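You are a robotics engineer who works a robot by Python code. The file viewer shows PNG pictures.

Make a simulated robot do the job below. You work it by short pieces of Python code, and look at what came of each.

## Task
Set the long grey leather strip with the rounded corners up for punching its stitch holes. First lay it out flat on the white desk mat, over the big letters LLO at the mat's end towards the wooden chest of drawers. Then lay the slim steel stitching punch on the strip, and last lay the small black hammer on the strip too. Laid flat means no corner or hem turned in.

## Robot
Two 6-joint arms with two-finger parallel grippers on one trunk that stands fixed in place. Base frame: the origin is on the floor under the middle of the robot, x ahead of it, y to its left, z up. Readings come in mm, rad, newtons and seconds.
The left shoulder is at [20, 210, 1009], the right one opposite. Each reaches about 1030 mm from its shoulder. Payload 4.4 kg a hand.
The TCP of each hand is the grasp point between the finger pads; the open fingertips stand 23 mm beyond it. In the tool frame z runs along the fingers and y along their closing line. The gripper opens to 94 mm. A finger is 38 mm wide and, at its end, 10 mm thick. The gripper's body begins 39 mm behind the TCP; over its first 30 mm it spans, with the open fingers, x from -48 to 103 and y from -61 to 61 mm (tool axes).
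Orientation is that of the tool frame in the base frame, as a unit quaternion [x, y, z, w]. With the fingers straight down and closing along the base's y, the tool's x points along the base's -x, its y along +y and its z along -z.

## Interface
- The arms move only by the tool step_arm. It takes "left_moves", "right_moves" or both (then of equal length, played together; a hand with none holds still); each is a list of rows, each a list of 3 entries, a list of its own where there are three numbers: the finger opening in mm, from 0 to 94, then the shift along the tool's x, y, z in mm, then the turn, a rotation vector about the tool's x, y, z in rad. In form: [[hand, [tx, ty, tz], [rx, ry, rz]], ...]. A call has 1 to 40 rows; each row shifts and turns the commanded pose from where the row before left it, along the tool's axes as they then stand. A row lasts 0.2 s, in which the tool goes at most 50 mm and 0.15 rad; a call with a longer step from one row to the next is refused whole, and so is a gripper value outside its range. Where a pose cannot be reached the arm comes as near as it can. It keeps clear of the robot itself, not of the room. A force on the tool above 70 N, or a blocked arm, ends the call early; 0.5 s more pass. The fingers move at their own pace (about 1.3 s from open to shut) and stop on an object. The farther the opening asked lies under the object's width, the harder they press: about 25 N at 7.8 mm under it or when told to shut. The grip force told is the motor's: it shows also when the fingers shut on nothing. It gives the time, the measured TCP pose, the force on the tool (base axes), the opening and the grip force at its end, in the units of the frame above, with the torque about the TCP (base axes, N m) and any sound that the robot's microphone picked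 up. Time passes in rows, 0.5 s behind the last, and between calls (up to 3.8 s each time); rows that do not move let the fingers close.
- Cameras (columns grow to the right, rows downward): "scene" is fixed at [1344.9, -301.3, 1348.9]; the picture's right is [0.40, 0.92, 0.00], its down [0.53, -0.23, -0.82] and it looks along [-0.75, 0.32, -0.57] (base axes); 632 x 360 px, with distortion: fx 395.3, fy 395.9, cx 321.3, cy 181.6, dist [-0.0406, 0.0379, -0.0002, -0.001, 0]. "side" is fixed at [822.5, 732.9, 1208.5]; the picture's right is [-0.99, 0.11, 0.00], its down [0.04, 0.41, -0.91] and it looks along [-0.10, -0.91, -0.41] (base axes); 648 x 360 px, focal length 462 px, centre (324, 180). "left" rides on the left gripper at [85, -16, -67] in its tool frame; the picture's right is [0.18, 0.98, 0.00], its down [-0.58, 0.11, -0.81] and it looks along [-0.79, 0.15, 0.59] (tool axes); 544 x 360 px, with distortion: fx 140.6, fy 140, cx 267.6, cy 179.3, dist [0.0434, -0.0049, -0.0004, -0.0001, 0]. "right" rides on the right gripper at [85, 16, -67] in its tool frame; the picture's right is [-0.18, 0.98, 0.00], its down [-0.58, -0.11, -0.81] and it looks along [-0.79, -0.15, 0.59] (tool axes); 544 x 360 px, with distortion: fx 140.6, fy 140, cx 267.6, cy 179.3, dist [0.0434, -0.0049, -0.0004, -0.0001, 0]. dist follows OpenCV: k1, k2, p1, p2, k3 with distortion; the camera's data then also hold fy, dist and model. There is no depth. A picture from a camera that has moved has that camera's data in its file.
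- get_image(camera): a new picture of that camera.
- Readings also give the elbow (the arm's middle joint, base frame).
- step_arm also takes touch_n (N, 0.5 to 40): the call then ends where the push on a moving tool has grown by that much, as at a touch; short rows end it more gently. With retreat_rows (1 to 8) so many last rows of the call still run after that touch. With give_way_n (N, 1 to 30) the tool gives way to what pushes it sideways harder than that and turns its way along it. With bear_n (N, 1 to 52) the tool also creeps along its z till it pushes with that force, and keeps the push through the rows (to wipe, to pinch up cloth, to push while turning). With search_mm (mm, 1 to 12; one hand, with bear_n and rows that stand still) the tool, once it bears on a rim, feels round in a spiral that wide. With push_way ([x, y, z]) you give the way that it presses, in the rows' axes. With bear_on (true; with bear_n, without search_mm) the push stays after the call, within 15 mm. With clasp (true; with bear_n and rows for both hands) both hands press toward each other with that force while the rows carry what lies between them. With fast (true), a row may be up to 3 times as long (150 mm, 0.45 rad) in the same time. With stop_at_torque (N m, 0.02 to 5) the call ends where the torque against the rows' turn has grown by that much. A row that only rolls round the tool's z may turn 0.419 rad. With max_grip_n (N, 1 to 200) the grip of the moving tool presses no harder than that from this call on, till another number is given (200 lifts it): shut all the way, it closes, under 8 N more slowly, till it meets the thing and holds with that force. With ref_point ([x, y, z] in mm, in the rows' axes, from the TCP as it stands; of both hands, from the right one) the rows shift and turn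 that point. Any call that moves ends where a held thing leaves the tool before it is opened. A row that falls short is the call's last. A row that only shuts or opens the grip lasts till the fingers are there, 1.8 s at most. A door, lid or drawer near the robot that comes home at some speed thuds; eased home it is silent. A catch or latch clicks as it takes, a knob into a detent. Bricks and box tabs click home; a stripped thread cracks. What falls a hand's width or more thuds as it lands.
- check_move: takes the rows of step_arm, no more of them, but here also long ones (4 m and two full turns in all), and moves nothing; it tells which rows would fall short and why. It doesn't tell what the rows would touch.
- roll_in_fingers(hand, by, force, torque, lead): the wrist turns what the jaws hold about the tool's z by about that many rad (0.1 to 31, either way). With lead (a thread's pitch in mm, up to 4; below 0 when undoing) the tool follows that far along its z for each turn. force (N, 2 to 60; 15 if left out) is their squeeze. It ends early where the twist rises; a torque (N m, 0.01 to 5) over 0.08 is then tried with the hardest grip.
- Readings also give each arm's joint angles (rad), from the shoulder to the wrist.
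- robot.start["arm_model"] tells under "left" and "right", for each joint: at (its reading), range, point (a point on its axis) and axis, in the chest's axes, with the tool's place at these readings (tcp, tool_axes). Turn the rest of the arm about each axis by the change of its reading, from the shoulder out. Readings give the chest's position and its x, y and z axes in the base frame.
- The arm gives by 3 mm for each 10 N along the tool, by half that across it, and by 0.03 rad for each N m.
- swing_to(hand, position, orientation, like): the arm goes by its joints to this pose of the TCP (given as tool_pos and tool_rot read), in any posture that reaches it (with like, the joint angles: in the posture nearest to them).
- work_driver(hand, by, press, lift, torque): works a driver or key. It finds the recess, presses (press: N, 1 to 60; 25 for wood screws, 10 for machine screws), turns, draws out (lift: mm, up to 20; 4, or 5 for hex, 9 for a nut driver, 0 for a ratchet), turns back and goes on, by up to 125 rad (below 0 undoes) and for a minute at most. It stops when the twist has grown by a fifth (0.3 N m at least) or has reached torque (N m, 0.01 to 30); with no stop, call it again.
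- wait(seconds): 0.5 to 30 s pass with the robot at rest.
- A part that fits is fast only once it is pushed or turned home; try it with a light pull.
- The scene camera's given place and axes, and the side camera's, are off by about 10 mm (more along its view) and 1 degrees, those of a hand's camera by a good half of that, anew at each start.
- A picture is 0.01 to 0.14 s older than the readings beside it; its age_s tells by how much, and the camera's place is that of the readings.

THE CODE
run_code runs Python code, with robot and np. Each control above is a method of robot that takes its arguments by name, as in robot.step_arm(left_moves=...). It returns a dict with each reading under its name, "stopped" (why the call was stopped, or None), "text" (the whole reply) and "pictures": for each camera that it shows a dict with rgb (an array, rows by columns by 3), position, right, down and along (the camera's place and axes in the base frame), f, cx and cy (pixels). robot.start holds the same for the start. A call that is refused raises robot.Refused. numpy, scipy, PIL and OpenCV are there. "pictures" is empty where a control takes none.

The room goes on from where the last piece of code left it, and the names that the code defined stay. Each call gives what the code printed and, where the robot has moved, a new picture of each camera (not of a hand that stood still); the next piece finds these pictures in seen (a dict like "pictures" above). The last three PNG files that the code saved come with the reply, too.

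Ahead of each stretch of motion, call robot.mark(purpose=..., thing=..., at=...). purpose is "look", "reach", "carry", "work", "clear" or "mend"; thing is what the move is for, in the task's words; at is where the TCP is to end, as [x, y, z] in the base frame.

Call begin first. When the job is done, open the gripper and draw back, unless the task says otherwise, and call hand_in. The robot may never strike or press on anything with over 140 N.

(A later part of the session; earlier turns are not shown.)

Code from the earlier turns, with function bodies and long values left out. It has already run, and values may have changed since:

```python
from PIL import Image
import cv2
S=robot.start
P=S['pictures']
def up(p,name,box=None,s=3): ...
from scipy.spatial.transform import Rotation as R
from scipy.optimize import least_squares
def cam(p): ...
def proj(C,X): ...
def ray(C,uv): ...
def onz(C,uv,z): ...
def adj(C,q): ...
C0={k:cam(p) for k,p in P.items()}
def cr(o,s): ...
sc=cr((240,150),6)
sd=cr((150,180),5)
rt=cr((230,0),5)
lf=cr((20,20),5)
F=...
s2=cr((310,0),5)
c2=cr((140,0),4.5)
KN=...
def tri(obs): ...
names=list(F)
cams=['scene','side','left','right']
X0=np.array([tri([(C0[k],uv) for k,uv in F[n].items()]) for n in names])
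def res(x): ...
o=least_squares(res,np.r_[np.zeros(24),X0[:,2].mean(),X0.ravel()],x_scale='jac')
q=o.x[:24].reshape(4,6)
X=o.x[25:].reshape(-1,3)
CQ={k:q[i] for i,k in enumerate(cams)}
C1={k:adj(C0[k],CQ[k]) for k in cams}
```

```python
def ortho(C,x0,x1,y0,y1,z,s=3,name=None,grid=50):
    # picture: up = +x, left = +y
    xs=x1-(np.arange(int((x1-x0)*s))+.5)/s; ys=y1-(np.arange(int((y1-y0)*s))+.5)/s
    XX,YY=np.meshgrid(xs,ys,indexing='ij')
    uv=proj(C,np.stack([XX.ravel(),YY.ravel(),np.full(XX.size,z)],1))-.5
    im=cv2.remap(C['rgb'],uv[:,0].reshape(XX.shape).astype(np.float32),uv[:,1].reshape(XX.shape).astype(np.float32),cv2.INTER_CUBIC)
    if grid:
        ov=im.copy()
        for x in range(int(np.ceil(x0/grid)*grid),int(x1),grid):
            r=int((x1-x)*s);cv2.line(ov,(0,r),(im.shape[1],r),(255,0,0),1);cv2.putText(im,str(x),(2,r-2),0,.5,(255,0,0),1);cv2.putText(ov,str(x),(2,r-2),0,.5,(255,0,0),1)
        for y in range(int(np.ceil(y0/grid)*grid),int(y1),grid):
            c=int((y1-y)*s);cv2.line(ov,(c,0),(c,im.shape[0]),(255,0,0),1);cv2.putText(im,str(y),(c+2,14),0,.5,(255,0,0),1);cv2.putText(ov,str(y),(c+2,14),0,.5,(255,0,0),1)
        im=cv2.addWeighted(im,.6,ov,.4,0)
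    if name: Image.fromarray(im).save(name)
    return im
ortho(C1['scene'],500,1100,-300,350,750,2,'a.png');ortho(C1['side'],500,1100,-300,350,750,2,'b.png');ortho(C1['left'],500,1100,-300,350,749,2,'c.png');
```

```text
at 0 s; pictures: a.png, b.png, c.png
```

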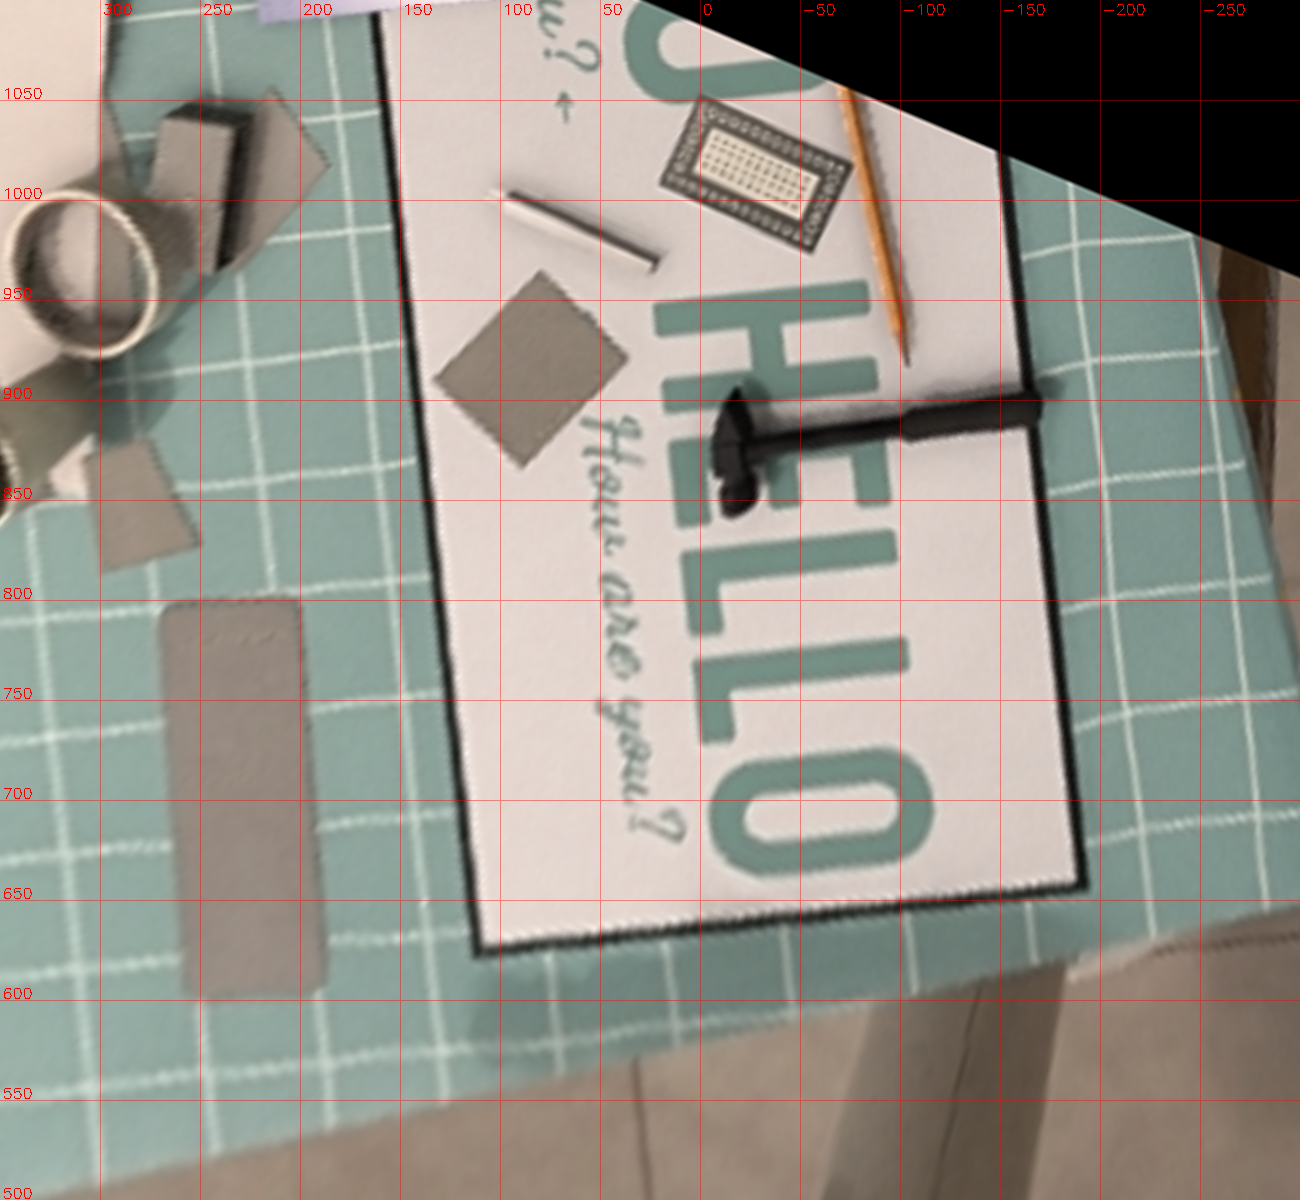

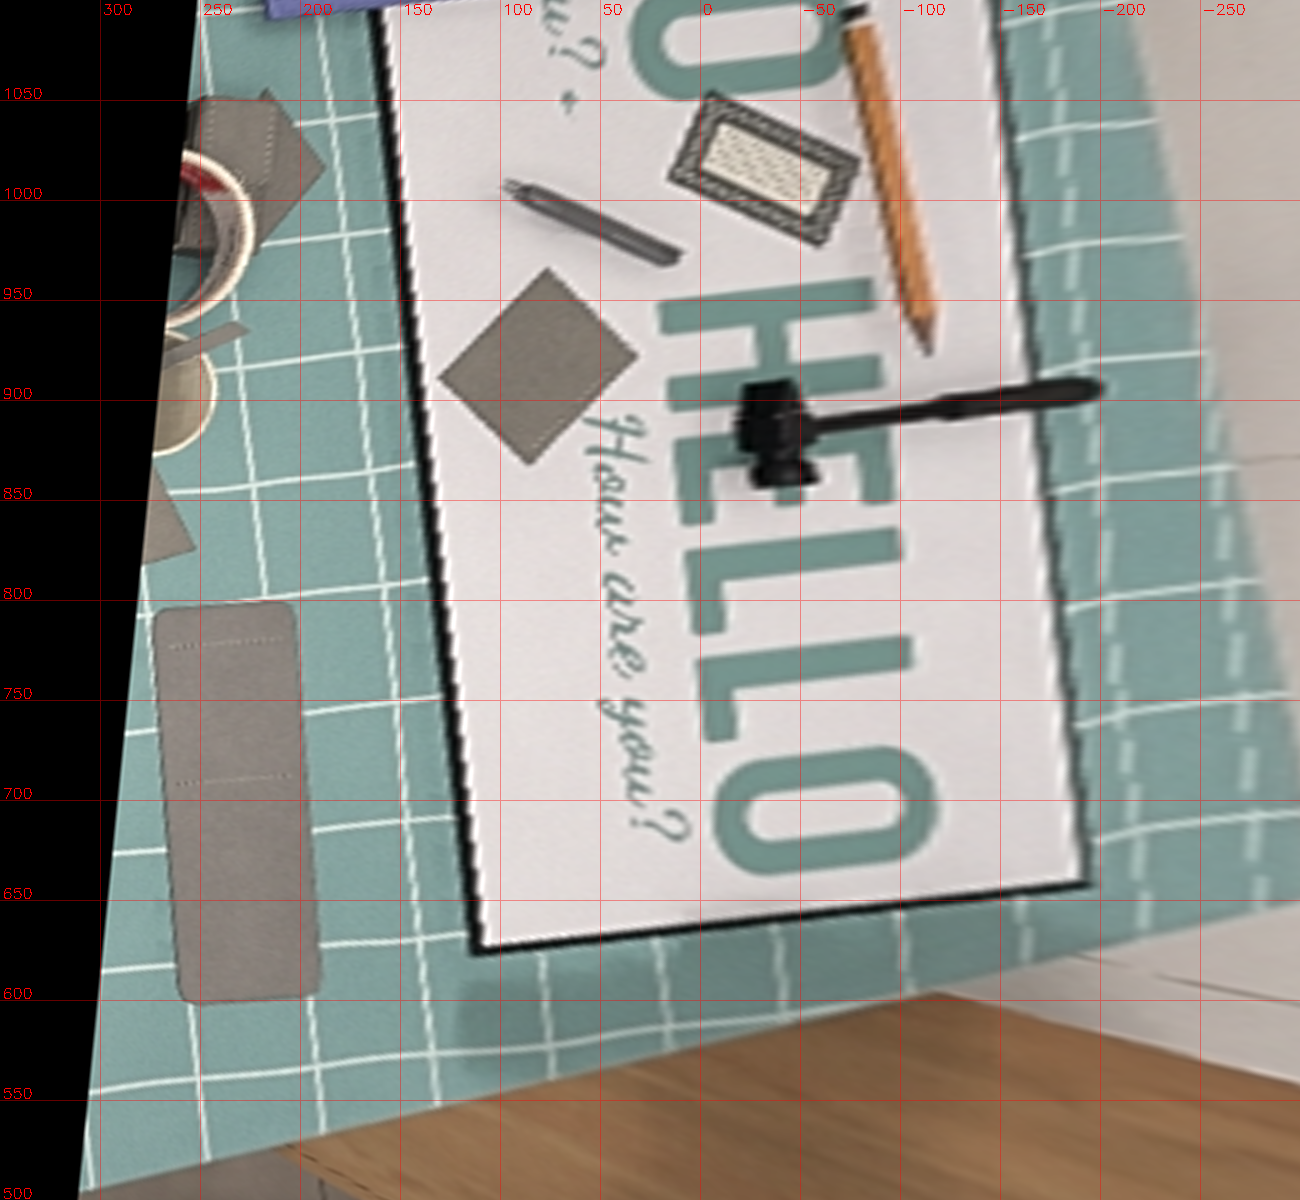

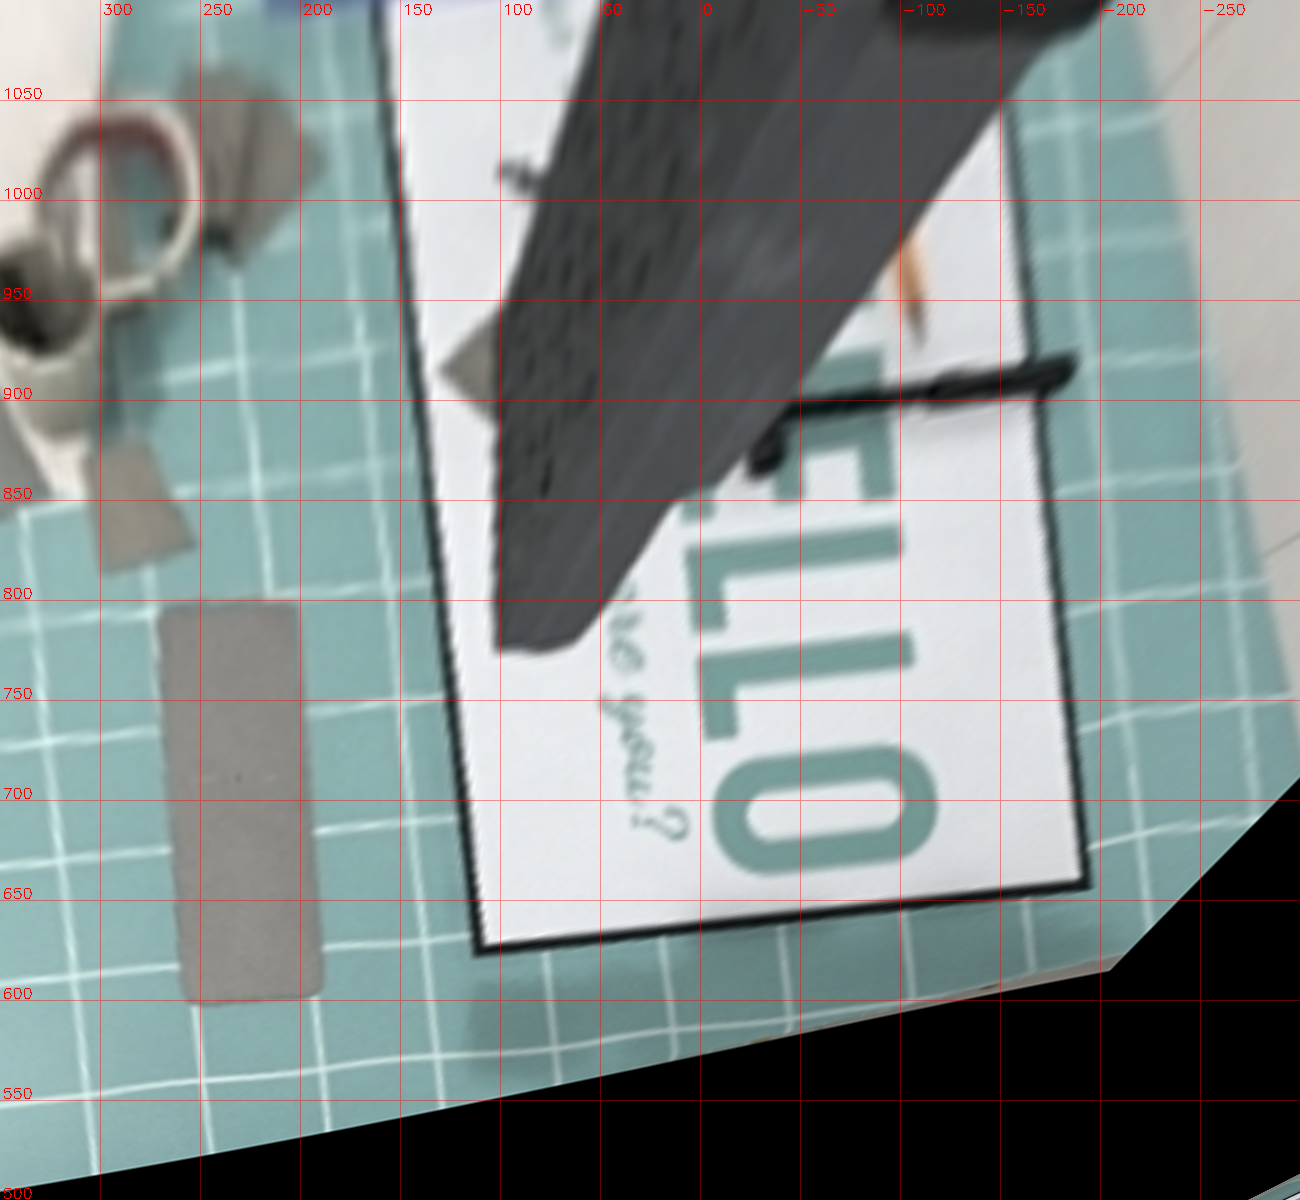

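```python
from scipy.spatial.transform import Slerp
from scipy.interpolate import CubicSpline, PchipInterpolator
AM=S['arm_model']; CH=np.array(S['chest position'])
def fk(hand,qj,full=False):
    m=AM[hand]; Rm=np.eye(3); t=np.zeros(3); pts=[]
    for i in range(7):
        a=np.array(m['axis'][i],float); p=np.array(m['point'][i],float)
        pts.append(Rm@p+t+CH)
        if np.linalg.norm(a)<.5: continue
        Ri=R.from_rotvec(a/np.linalg.norm(a)*(qj[i]-m['at'][i])).as_matrix()
        t=t+Rm@(p-Ri@p); Rm=Rm@Ri
    pos=Rm@np.array(m['tcp'])+t+CH; Rt=Rm@np.array(m['tool_axes']).T
    return (pos,Rt,pts) if full else (pos,Rt)
IDX=[0,1,3,4,5,6]
def ik(hand,pos,Rt,q0):
    rg=np.array(AM[hand]['range'])[IDX]
    def f(x):
        qq=np.zeros(7);qq[IDX]=x;p,r=fk(hand,qq)
        return np.r_[p-pos,200*R.from_matrix(r@Rt.T).as_rotvec()]
    o=least_squares(f,np.clip(np.array(q0)[IDX],rg[:,0]+1e-4,rg[:,1]-1e-4),bounds=(rg[:,0],rg[:,1]))
    qq=np.zeros(7);qq[IDX]=o.x
    return qq,np.linalg.norm(o.fun)
RD=np.diag([-1.,1,-1])
def Rz(d): return R.from_euler('z',d,degrees=True).as_matrix()
def Ry(d): return R.from_euler('y',d,degrees=True).as_matrix()
def Rx(d): return R.from_euler('x',d,degrees=True).as_matrix()
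last=dict(S)
def pose(hand): return np.array(last[hand+'_tool_pos'],float),R.from_quat(last[hand+'_tool_rot']).as_matrix()
def rows_from(p0,R0,seq):
    rows=[]
    for p,Rt,w in seq:
        rows.append([float(w),[float(v) for v in R0.T@(p-p0)],[float(v) for v in R.from_matrix(R0.T@Rt).as_rotvec()]]); p0,R0=p,Rt
    return rows
def path(p0,R0,w0,wps,v=35,wv=0.11,nmin=3):
    ps=np.array([p0]+[w[0] for w in wps],float); Rs=R.from_matrix([R0]+[w[1] for w in wps]); ws=[w0]+[w[2] for w in wps]
    d=[max(np.linalg.norm(ps[i+1]-ps[i])/v,(Rs[i].inv()*Rs[i+1]).magnitude()/wv,.05) for i in range(len(wps))]
    T=np.r_[0,np.cumsum(d)]; n=max(nmin,int(np.ceil(T[-1]))+2)
    wt=np.ones(n); 
    if n>=5: wt[0]=wt[-1]=.3; wt[1]=wt[-2]=.7
    else: wt[0]=wt[-1]=.5
    s=np.clip(np.cumsum(wt)/wt.sum()*T[-1],0,T[-1])
    pi=PchipInterpolator(T,ps); sl=Slerp(T,Rs)
    return [(pi(a),sl(a).as_matrix(),float(ws[min(len(ws)-1,np.searchsorted(T,a-1e-9))])) for a in s]
def show(r,hand):
    print('stopped',r['stopped'],'| pos',r[hand+'_tool_pos'],'rot',r[hand+'_tool_rot'],'F',r[hand+'_ft_force'],'T',r[hand+'_ft_torque'],'w',r[hand+'_width'],'g',r[hand+'_gripper_force'],'q',r[hand+'_joint angles'])
def step(hand,rows,**kw):
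    r=robot.step_arm(**{hand+'_moves':rows},**kw); last.update(r); show(r,hand); return r
def go(hand,wps,v=35,wv=.11,nmin=3,start=None,**kw):
    p0,R0=start if start else pose(hand)
    return step(hand,rows_from(p0,R0,path(p0,R0,wps[0][2],wps,v,wv,nmin)),**kw)
for h in ['left','right']: print(fk(h,S[h+'_joint angles'])[0])
# punch + hammer triangulation
for n,obs in dict(butt=dict(scene=sc(1043,892),side=sd(250,371),right=rt(727,803)),tip=dict(scene=sc(1345,891),side=sd(93,517),right=rt(849,826),left=lf(978,751)),
   hend=dict(scene=sc(370,918),side=sd(463,103),left=lf(523,606),right=rt(420,770)),hhead=dict(scene=sc(790,722),side=sd(497,283),right=rt(722,708)),hface=dict(scene=sc(742,668),side=sd(570,273),right=rt(730,678)),hpeen=dict(scene=sc(831,778),side=sd(430,292))).items():
    X=tri([(C1[k],uv) for k,uv in obs.items()]); print(n,X.round(1),[np.round(proj(C1[k],X)[0]-uv,1) for k,uv in obs.items()])
p0,R0=pose('left')
print(robot.check_move(left_moves=rows_from(p0,R0,[(np.array([698,230.5,771]),Rz(4.2)@RD,86),(np.array([750,-53,774]),Rz(6.3)@RD,86)]))['text'])
```

```text
[ 585.39663203  256.52532343 1079.67740805]
[ 664.19753916 -274.01449352 1010.89403596]
butt [969.4  19.4 753.8] [array([-0.2,  0.1]), array([-0.4, -0.3]), array([ 0.2, -0.2])]
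tip [1006.3  102.3  754.5] [array([-0.2,  0.5]), array([ 0.2, -0.2]), array([ 0.3, -0.2]), array([0. , 0.2])]
hend [ 902.1 -172.9  759.3] [array([-0.4,  0. ]), array([1. , 0.6]), array([0.5, 0.2]), array([-0.2,  0.7])]
hhead [882.6 -20.2 760.1] [array([ 0.3, -0.5]), array([0.2, 0.3]), array([-0.6,  0.2])]
hface [857.5 -25.1 762. ] [array([ 0.2, -0.2]), array([-0.9, -0.6]), array([ 0. , -0.8])]
hpeen [907.9 -19.8 758.5] [array([-0.1, -0.1]), array([-0.1,  0.1])]
every row is in reach
at 0 s; pictures: scene, side
```

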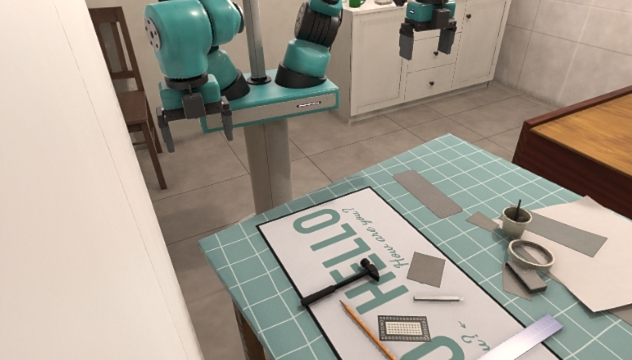

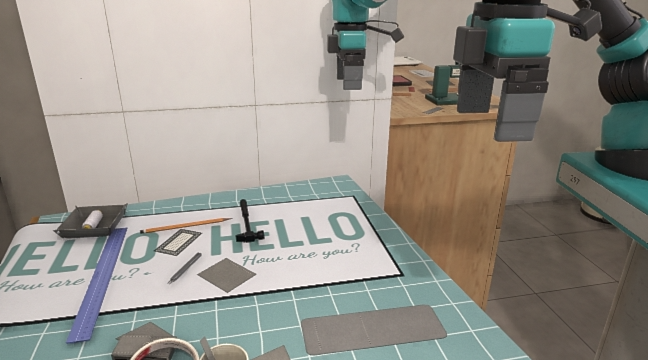

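```python
p0,R0=pose('left')
for x in [840,850,860,866,872,880]:
    r=robot.check_move(left_moves=rows_from(p0,R0,[(np.array([x,210,800]),RD,86)]))
    print(x,r['text'])
print({k:v for k,v in r.items() if k!='pictures'})
p0,R0=pose('right')
for t in [0,8,12,15,20]:
    Rt=Rz(7.2)@Ry(-t)@RD
    tip=np.array([887,-60,753])
    r=robot.check_move(right_moves=rows_from(p0,R0,[(tip-23*Rt[:,2],Rt,30)]))
    print(t,Rt[:,2],r['text'])
```

```text
840 every row is in reach
850 every row is in reach
860 every row is in reach
866 every row is in reach
872 left hand would fall short: row 1 (row 1: the arm is stretched; short by 6.0 mm and 0.0 rad; no clear posture reaches the last pose from here; it does with the tool turned by [0.367, -0.367, 0.0] rad about the base axes)
880 left hand would fall short: row 1 (row 1: the arm is stretched; short by 17.0 mm and 0.0 rad; no clear posture reaches the last pose from here; it does with the tool turned by [0.0, -0.524, 0.0] rad about the base axes)
{'stopped': None, 'text': 'left hand would fall short: row 1 (row 1: the arm is stretched; short by 17.0 mm and 0.0 rad; no clear posture reaches the last pose from here; it does with the tool turned by [0.0, -0.524, 0.0] rad about the base axes)', 'left hand would fall short': 'row 1 (row 1: the arm is stretched; short by 17.0 mm and 0.0 rad; no clear posture reaches the last pose from here; it does with the tool turned by [0.0, -0.524, 0.0] rad about the base axes)'}
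0 [ 0.  0. -1.] right hand would fall short: row 1 (row 1: the arm is stretched; short by 48.0 mm and 0.017 rad; no clear posture reaches the last pose from here; it does with the tool turned by [0.07, -0.524, 0.0] rad about the base axes)
8 [ 0.13807568  0.01744301 -0.99026807] right hand would fall short: row 1 (row 1: the arm is stretched; short by 8.0 mm and 0.0 rad; no clear posture reaches the last pose from here; it does with the tool turned by [0.07, -0.524, 0.0] rad about the base axes)
12 [ 0.20627225  0.02605824 -0.9781476 ] every row is in reach
15 [ 0.25677818  0.03243863 -0.96592583] every row is in reach
20 [ 0.33932321  0.04286649 -0.93969262] every row is in reach
at 0 s; pictures: scene, side
```

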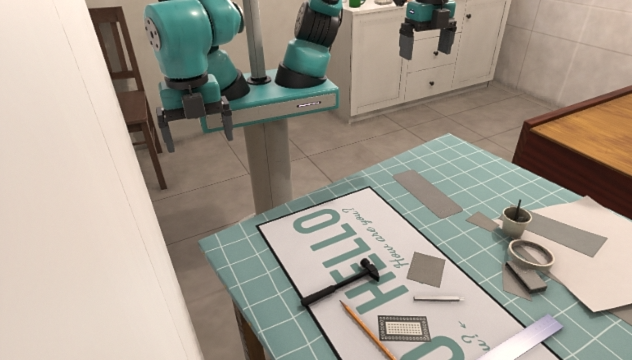

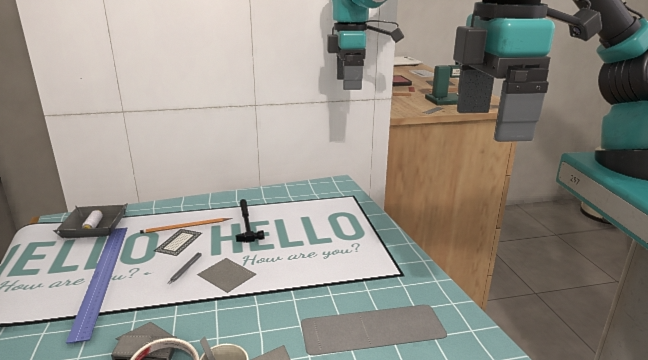

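```python
robot.mark(purpose="reach",thing="long grey leather strip",at=[698,230.5,771])
RS=Rz(4.2)@RD
r=go('left',[(np.array([685,233,900]),RS,82),(np.array([698,230.5,795]),RS,82)],v=38)
def cams_now(pics): return {k:adj(cam(p),CQ[k]) for k,p in pics.items()}
def grab(*ks):
    out={}
    for k in ks:
        g=robot.get_image(camera=k); out[k]=g['pictures'][k]
    return out
G1=grab('left','scene','side'); Cn=cams_now(G1)
up(G1['left'],'a.png',s=2.5); ortho(Cn['left'],570,830,140,320,749,4,'b.png',grid=20);
```

```text
stopped None | pos [698.3, 228.5, 795.6] rot [-0.036, 0.999, 0.0, 0.0] F [0.8, -0.9, -1.5] T [0.0, 0.02, 0.01] w 81.8 g 0.1 q [-0.042, 0.951, 0.0, 1.606, -0.572, 0.681, 0.581]
at 3 s; pictures: scene, left, side, a.png, b.png
```

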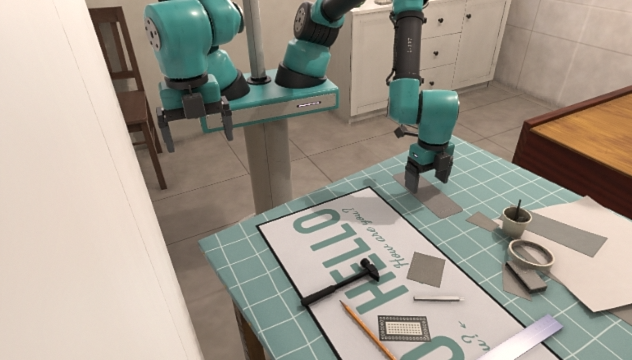

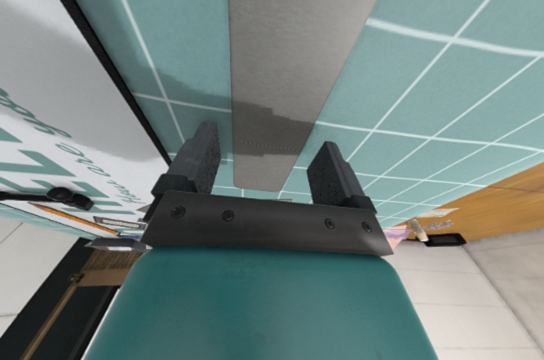

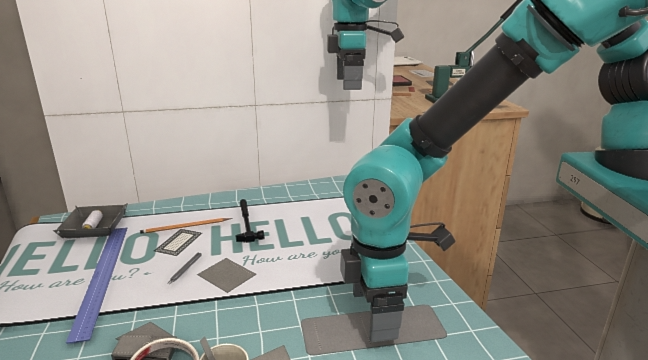

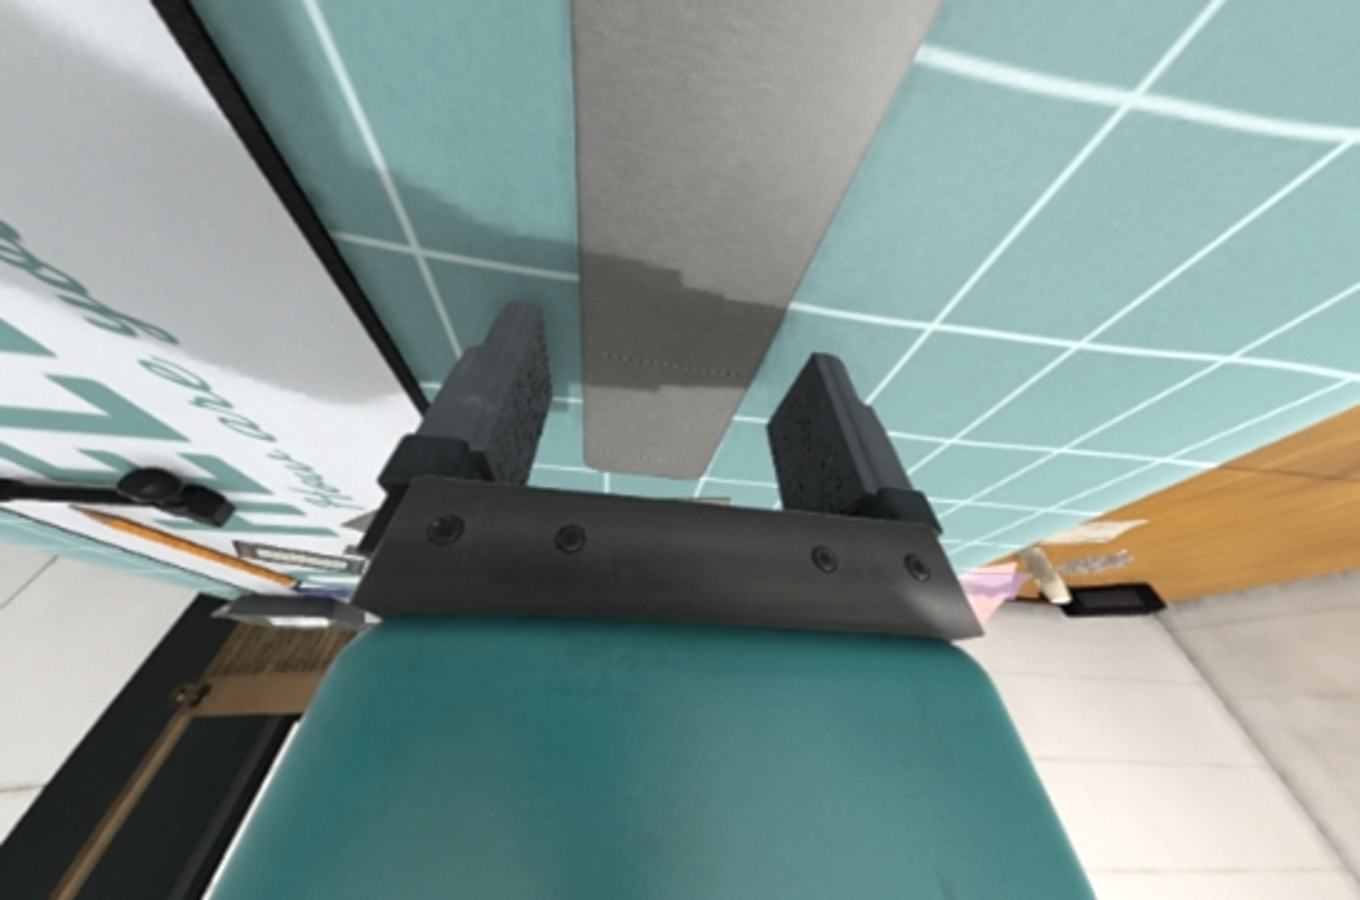

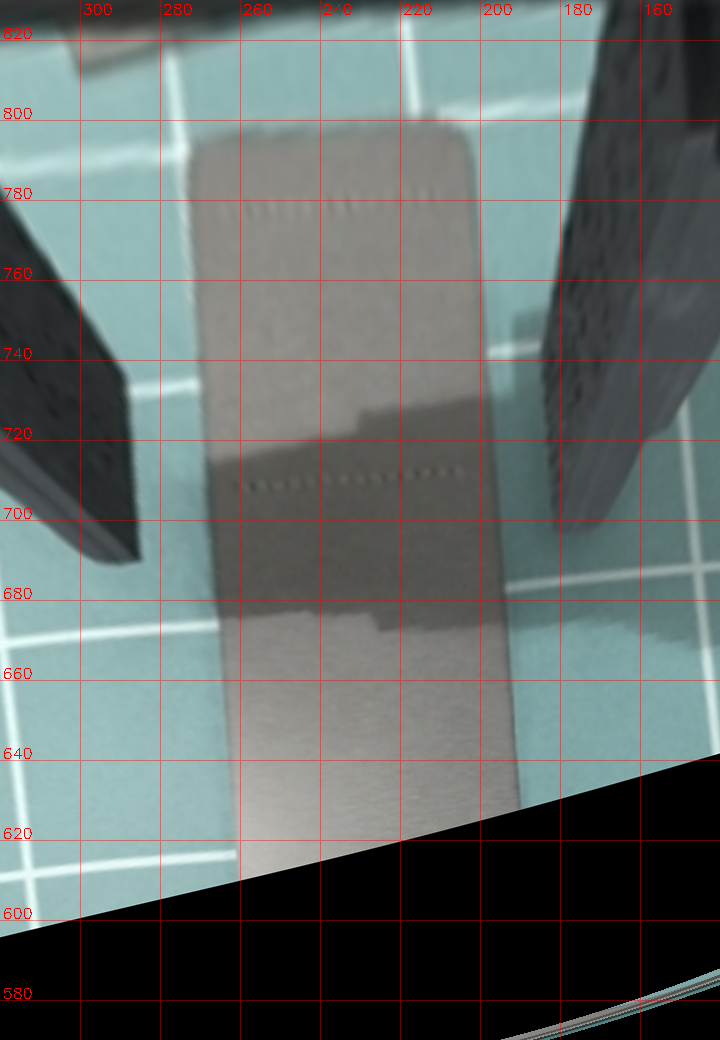

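```python
p0,R0=pose('left')
seq=[(np.array([698.2,229.5,789]),RS,82),(np.array([698,230.3,783]),RS,82),(np.array([698,230.3,778]),RS,82)]+[(np.array([698,230.3,z]),RS,82) for z in np.arange(776,765,-1.0)]
r=step('left',rows_from(p0,R0,seq),touch_n=3)
print(r['text'])
G=grab('left','side'); up(G['left'],'a.png',box=(150,60,400,220),s=5); up(G['side'],'b.png',box=(280,260,470,360),s=6)
```

```text
stopped stopped in row 10 (left hand): the force on the tool changed by as much as was asked; the commanded pose now lies on the row's line, as far along as the tool got | pos [698.9, 233.7, 772.4] rot [-0.036, 0.999, 0.0, 0.0] F [0.0, -0.3, 0.9] T [0.01, -0.01, 0.01] w 81.8 g 0.1 q [-0.024, 0.984, 0.0, 1.602, -0.599, 0.651, 0.595]
clock: 5.3
left_tool_pos: [698.9, 233.7, 772.4]
left_tool_rot: [-0.036, 0.999, 0.0, 0.0]
left_ft_force: [0.0, -0.3, 0.9]
left_ft_torque: [0.01, -0.01, 0.01]
left_width: 81.8
left_gripper_force: 0.1
left_joint angles: [-0.024, 0.984, 0.0, 1.602, -0.599, 0.651, 0.595]
left_elbow: [433.1, 278.3, 1222.6]
right_tool_pos: [663.3, -272.9, 1011.5]
right_tool_rot: [0.0, 1.0, 0.0, 0.0]
right_ft_force: [-0.6, 1.0, -0.2]
right_ft_torque: [-0.01, 0.0, 0.01]
right_width: 93.9
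right_gripper_force: 0.1
right_joint angles: [-0.103, 0.614, 0.0, 1.604, -0.417, 1.0, 0.344]
right_elbow: [322.8, -304.4, 1356.2]
left joints allow a turn about the tool's z of: [3.491, -2.443]
chest position: [0.5, -0.4, 1008.2]
chest axes: [[1.0, 0.0, 0.0], [0.0, 1.0, 0.0], [0.0, 0.0, 1.0]]
stopped in row 10 (left hand): the force on the tool changed by as much as was asked; the commanded pose now lies on the row's line, as far along as the tool got
at 5 s; pictures: scene, left, side, a.png, b.png
```

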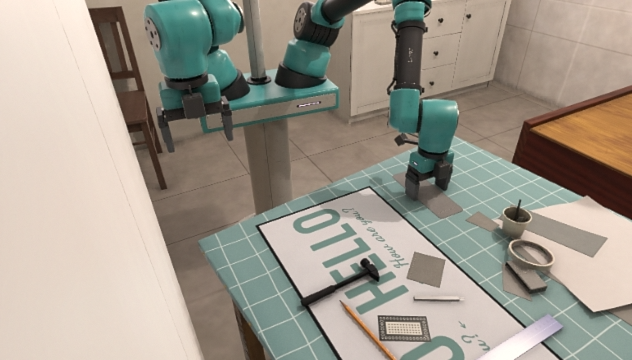

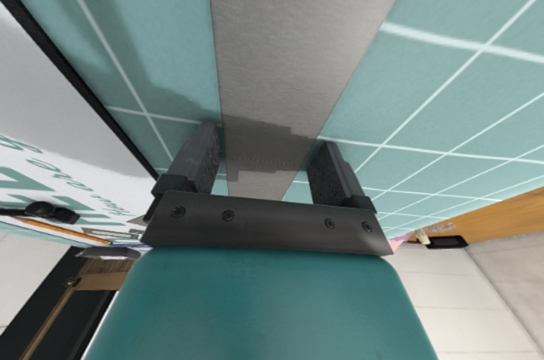

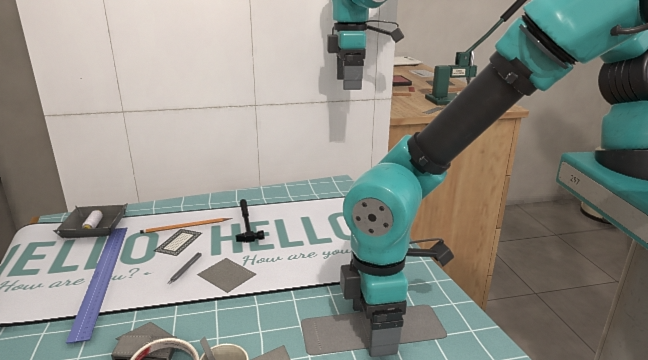

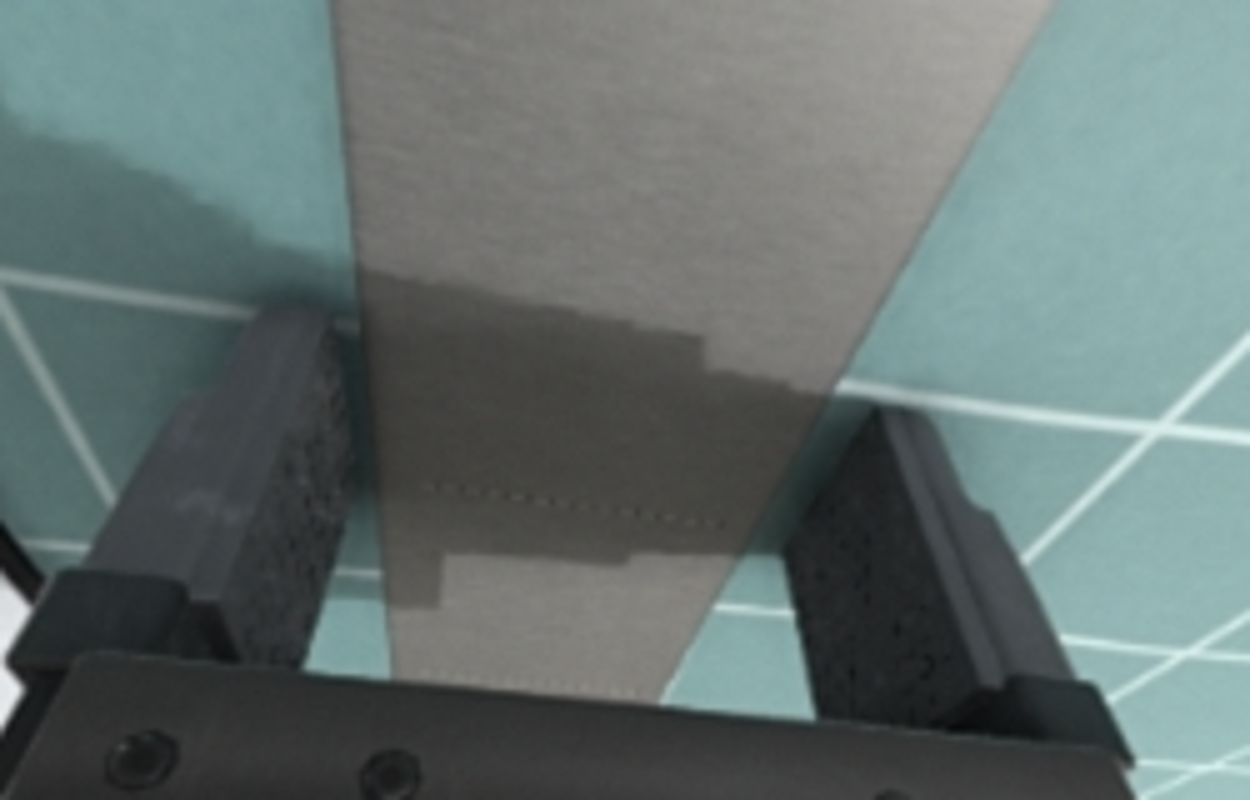

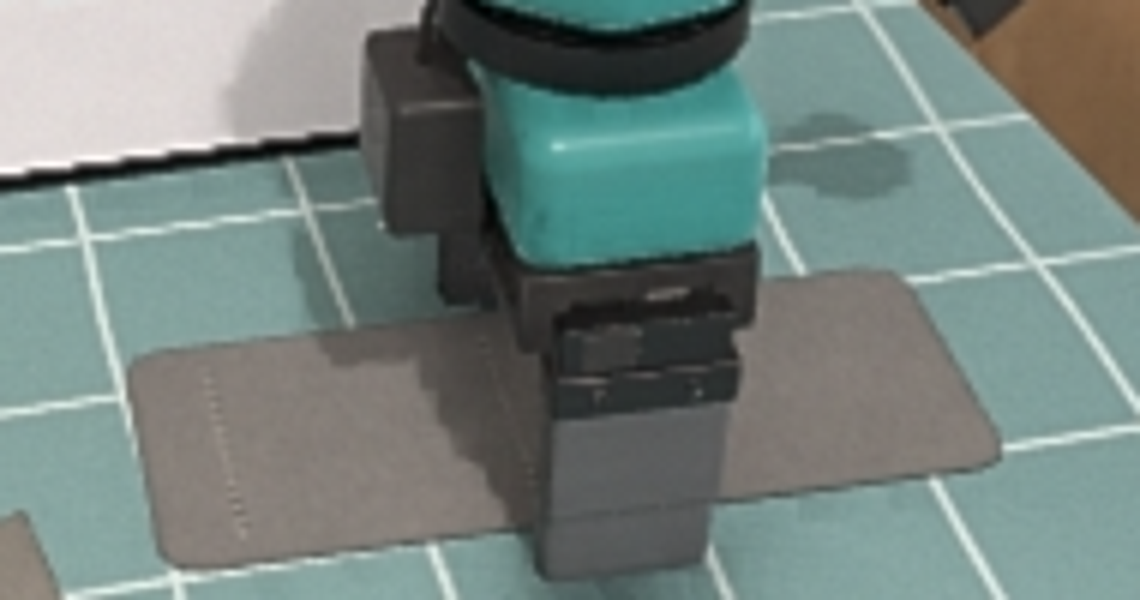

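```python
robot.mark(purpose="reach",thing="long grey leather strip",at=[698.5,232,772])
rows=[[74,[0,-0.5,0.4],[0,0,0]],[68,[0,-0.3,0.1],[0,0,0]],[63,[0,0,0],[0,0,0]],[58,[0,0,0],[0,0,0]],[58,[0,0,0],[0,0,0]]]
r=step('left',rows,max_grip_n=15)
G=grab('left','side','scene'); up(G['left'],'a.png',box=(150,0,420,220),s=5); up(G['side'],'b.png',box=(280,260,470,360),s=6); up(G['scene'],'c.png',box=(370,140,490,240),s=8)
```

```text
stopped None | pos [698.5, 231.2, 772.9] rot [-0.036, 0.999, 0.0, 0.0] F [-0.6, 0.5, 0.1] T [0.0, -0.01, -0.01] w 57.6 g 0.1 q [-0.026, 0.984, 0.0, 1.6, -0.599, 0.653, 0.595]
at 7 s; pictures: scene, left, side, a.png, b.png, c.png
```

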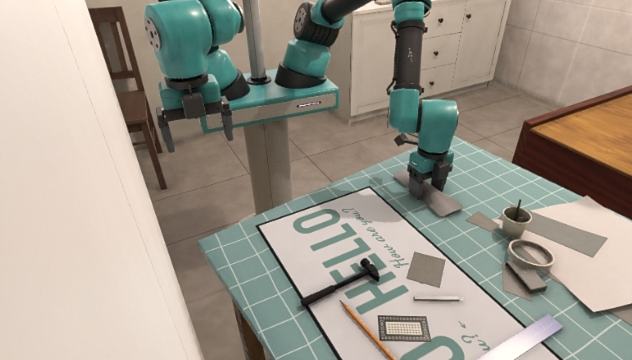

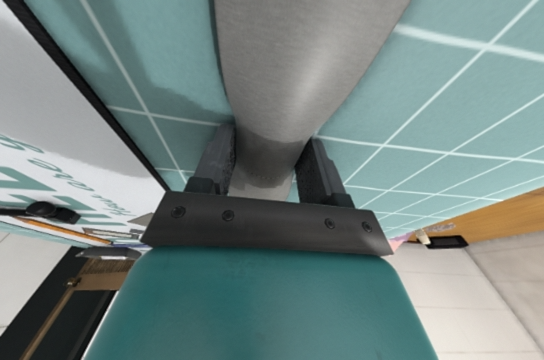

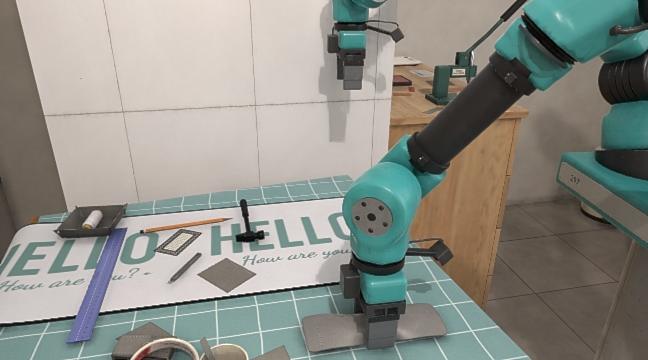

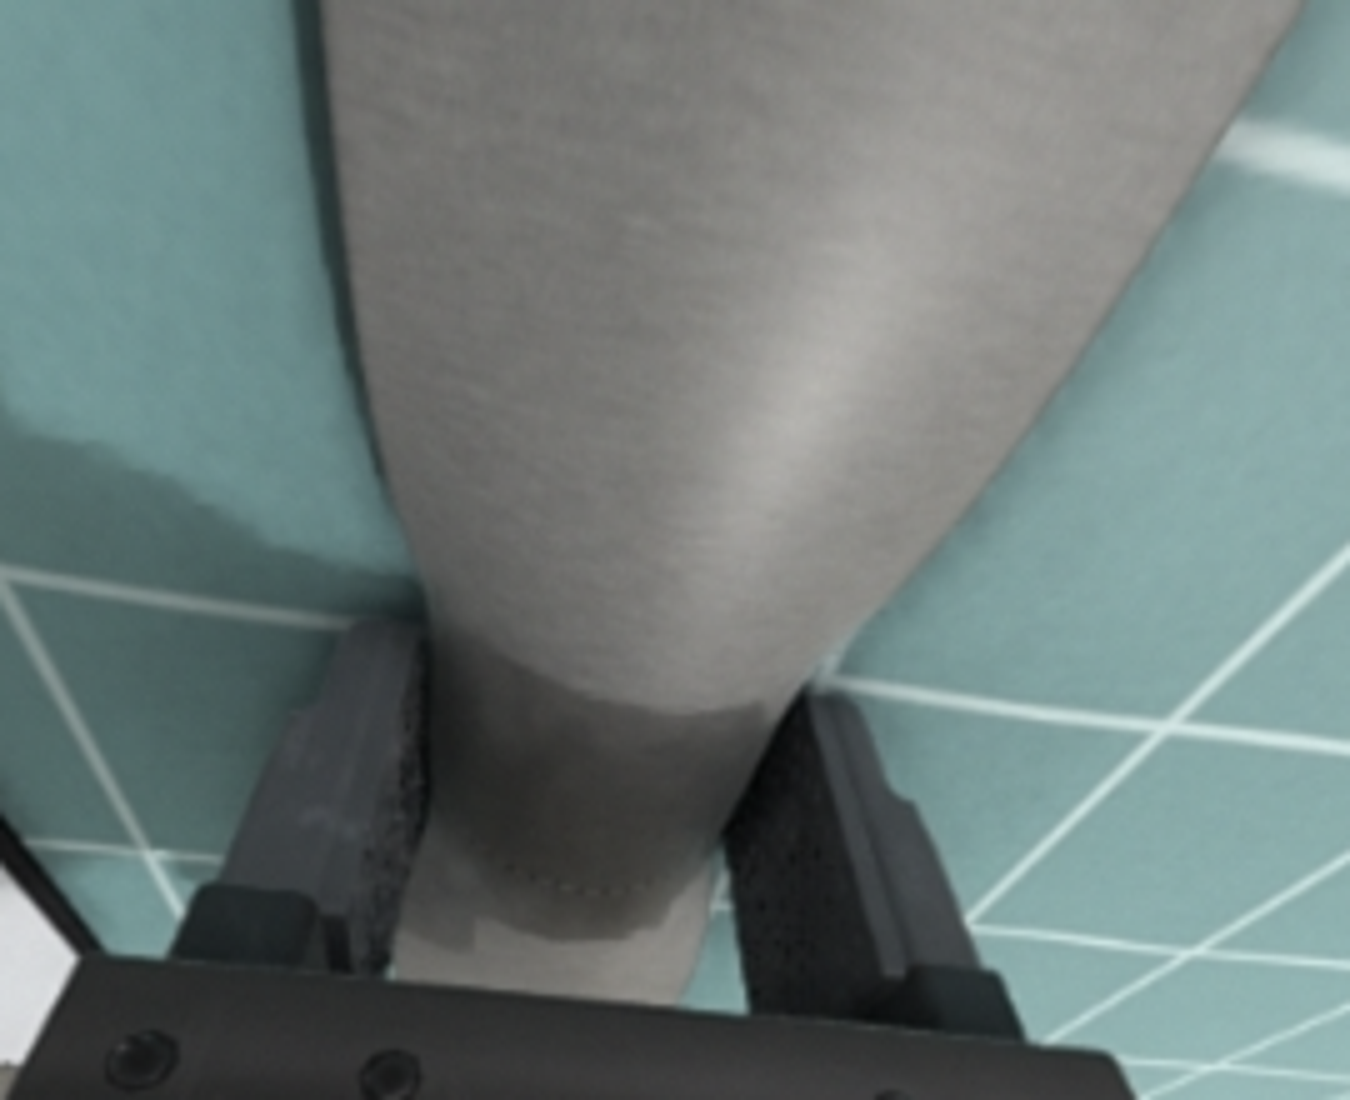

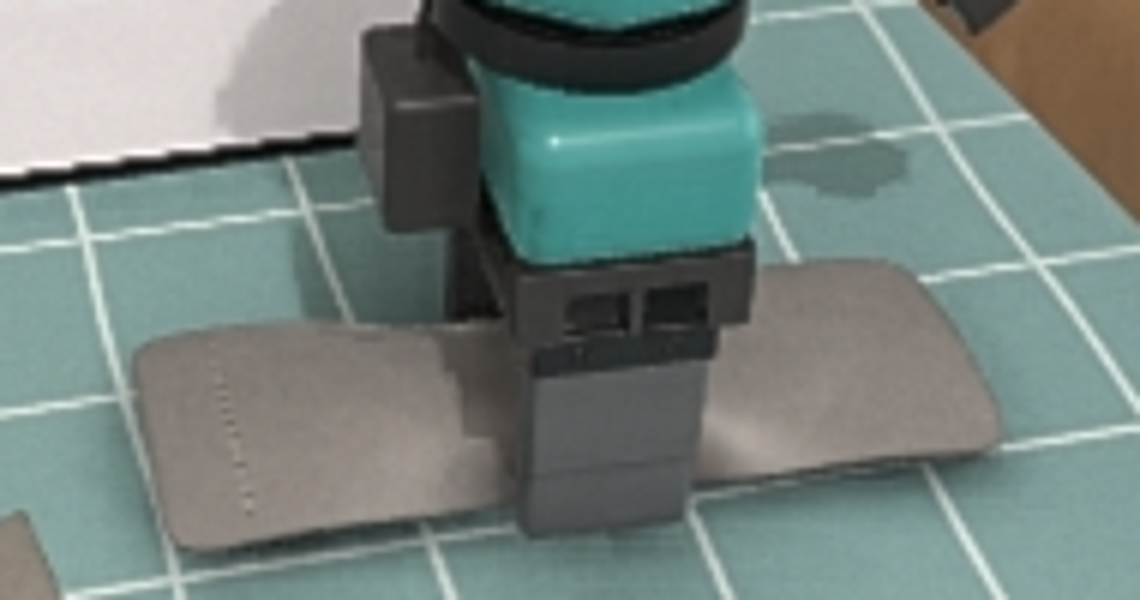

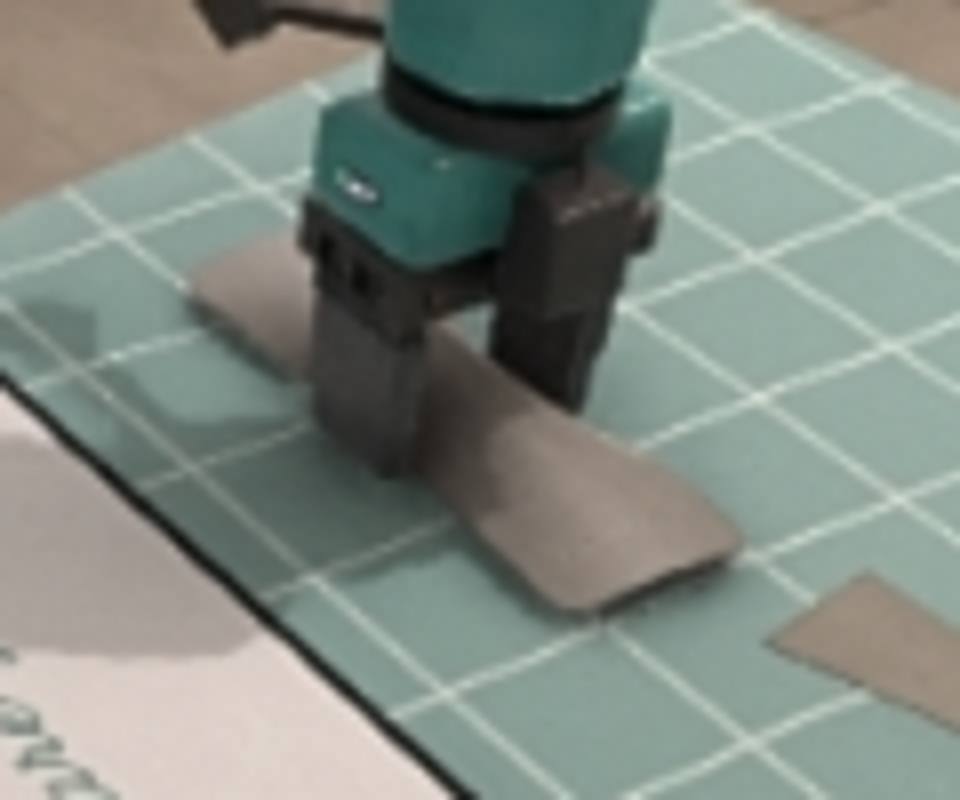

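```python
Z=[0,0,0]
r=step('left',[[50,Z,Z],[42,Z,Z],[35,Z,Z],[28,Z,Z],[28,Z,Z]])
G=grab('left','side','scene'); up(G['left'],'a.png',box=(150,0,420,220),s=4); up(G['side'],'b.png',box=(280,260,470,360),s=6); up(G['scene'],'c.png',box=(370,140,490,240),s=8)
```

```text
stopped None | pos [698.5, 231.2, 772.9] rot [-0.036, 0.999, 0.0, 0.0] F [0.1, -0.2, -0.1] T [-0.03, 0.04, -0.01] w 28.0 g 0.1 q [-0.026, 0.984, 0.0, 1.6, -0.599, 0.653, 0.595]
at 9 s; pictures: scene, left, side, a.png, b.png, c.png
```

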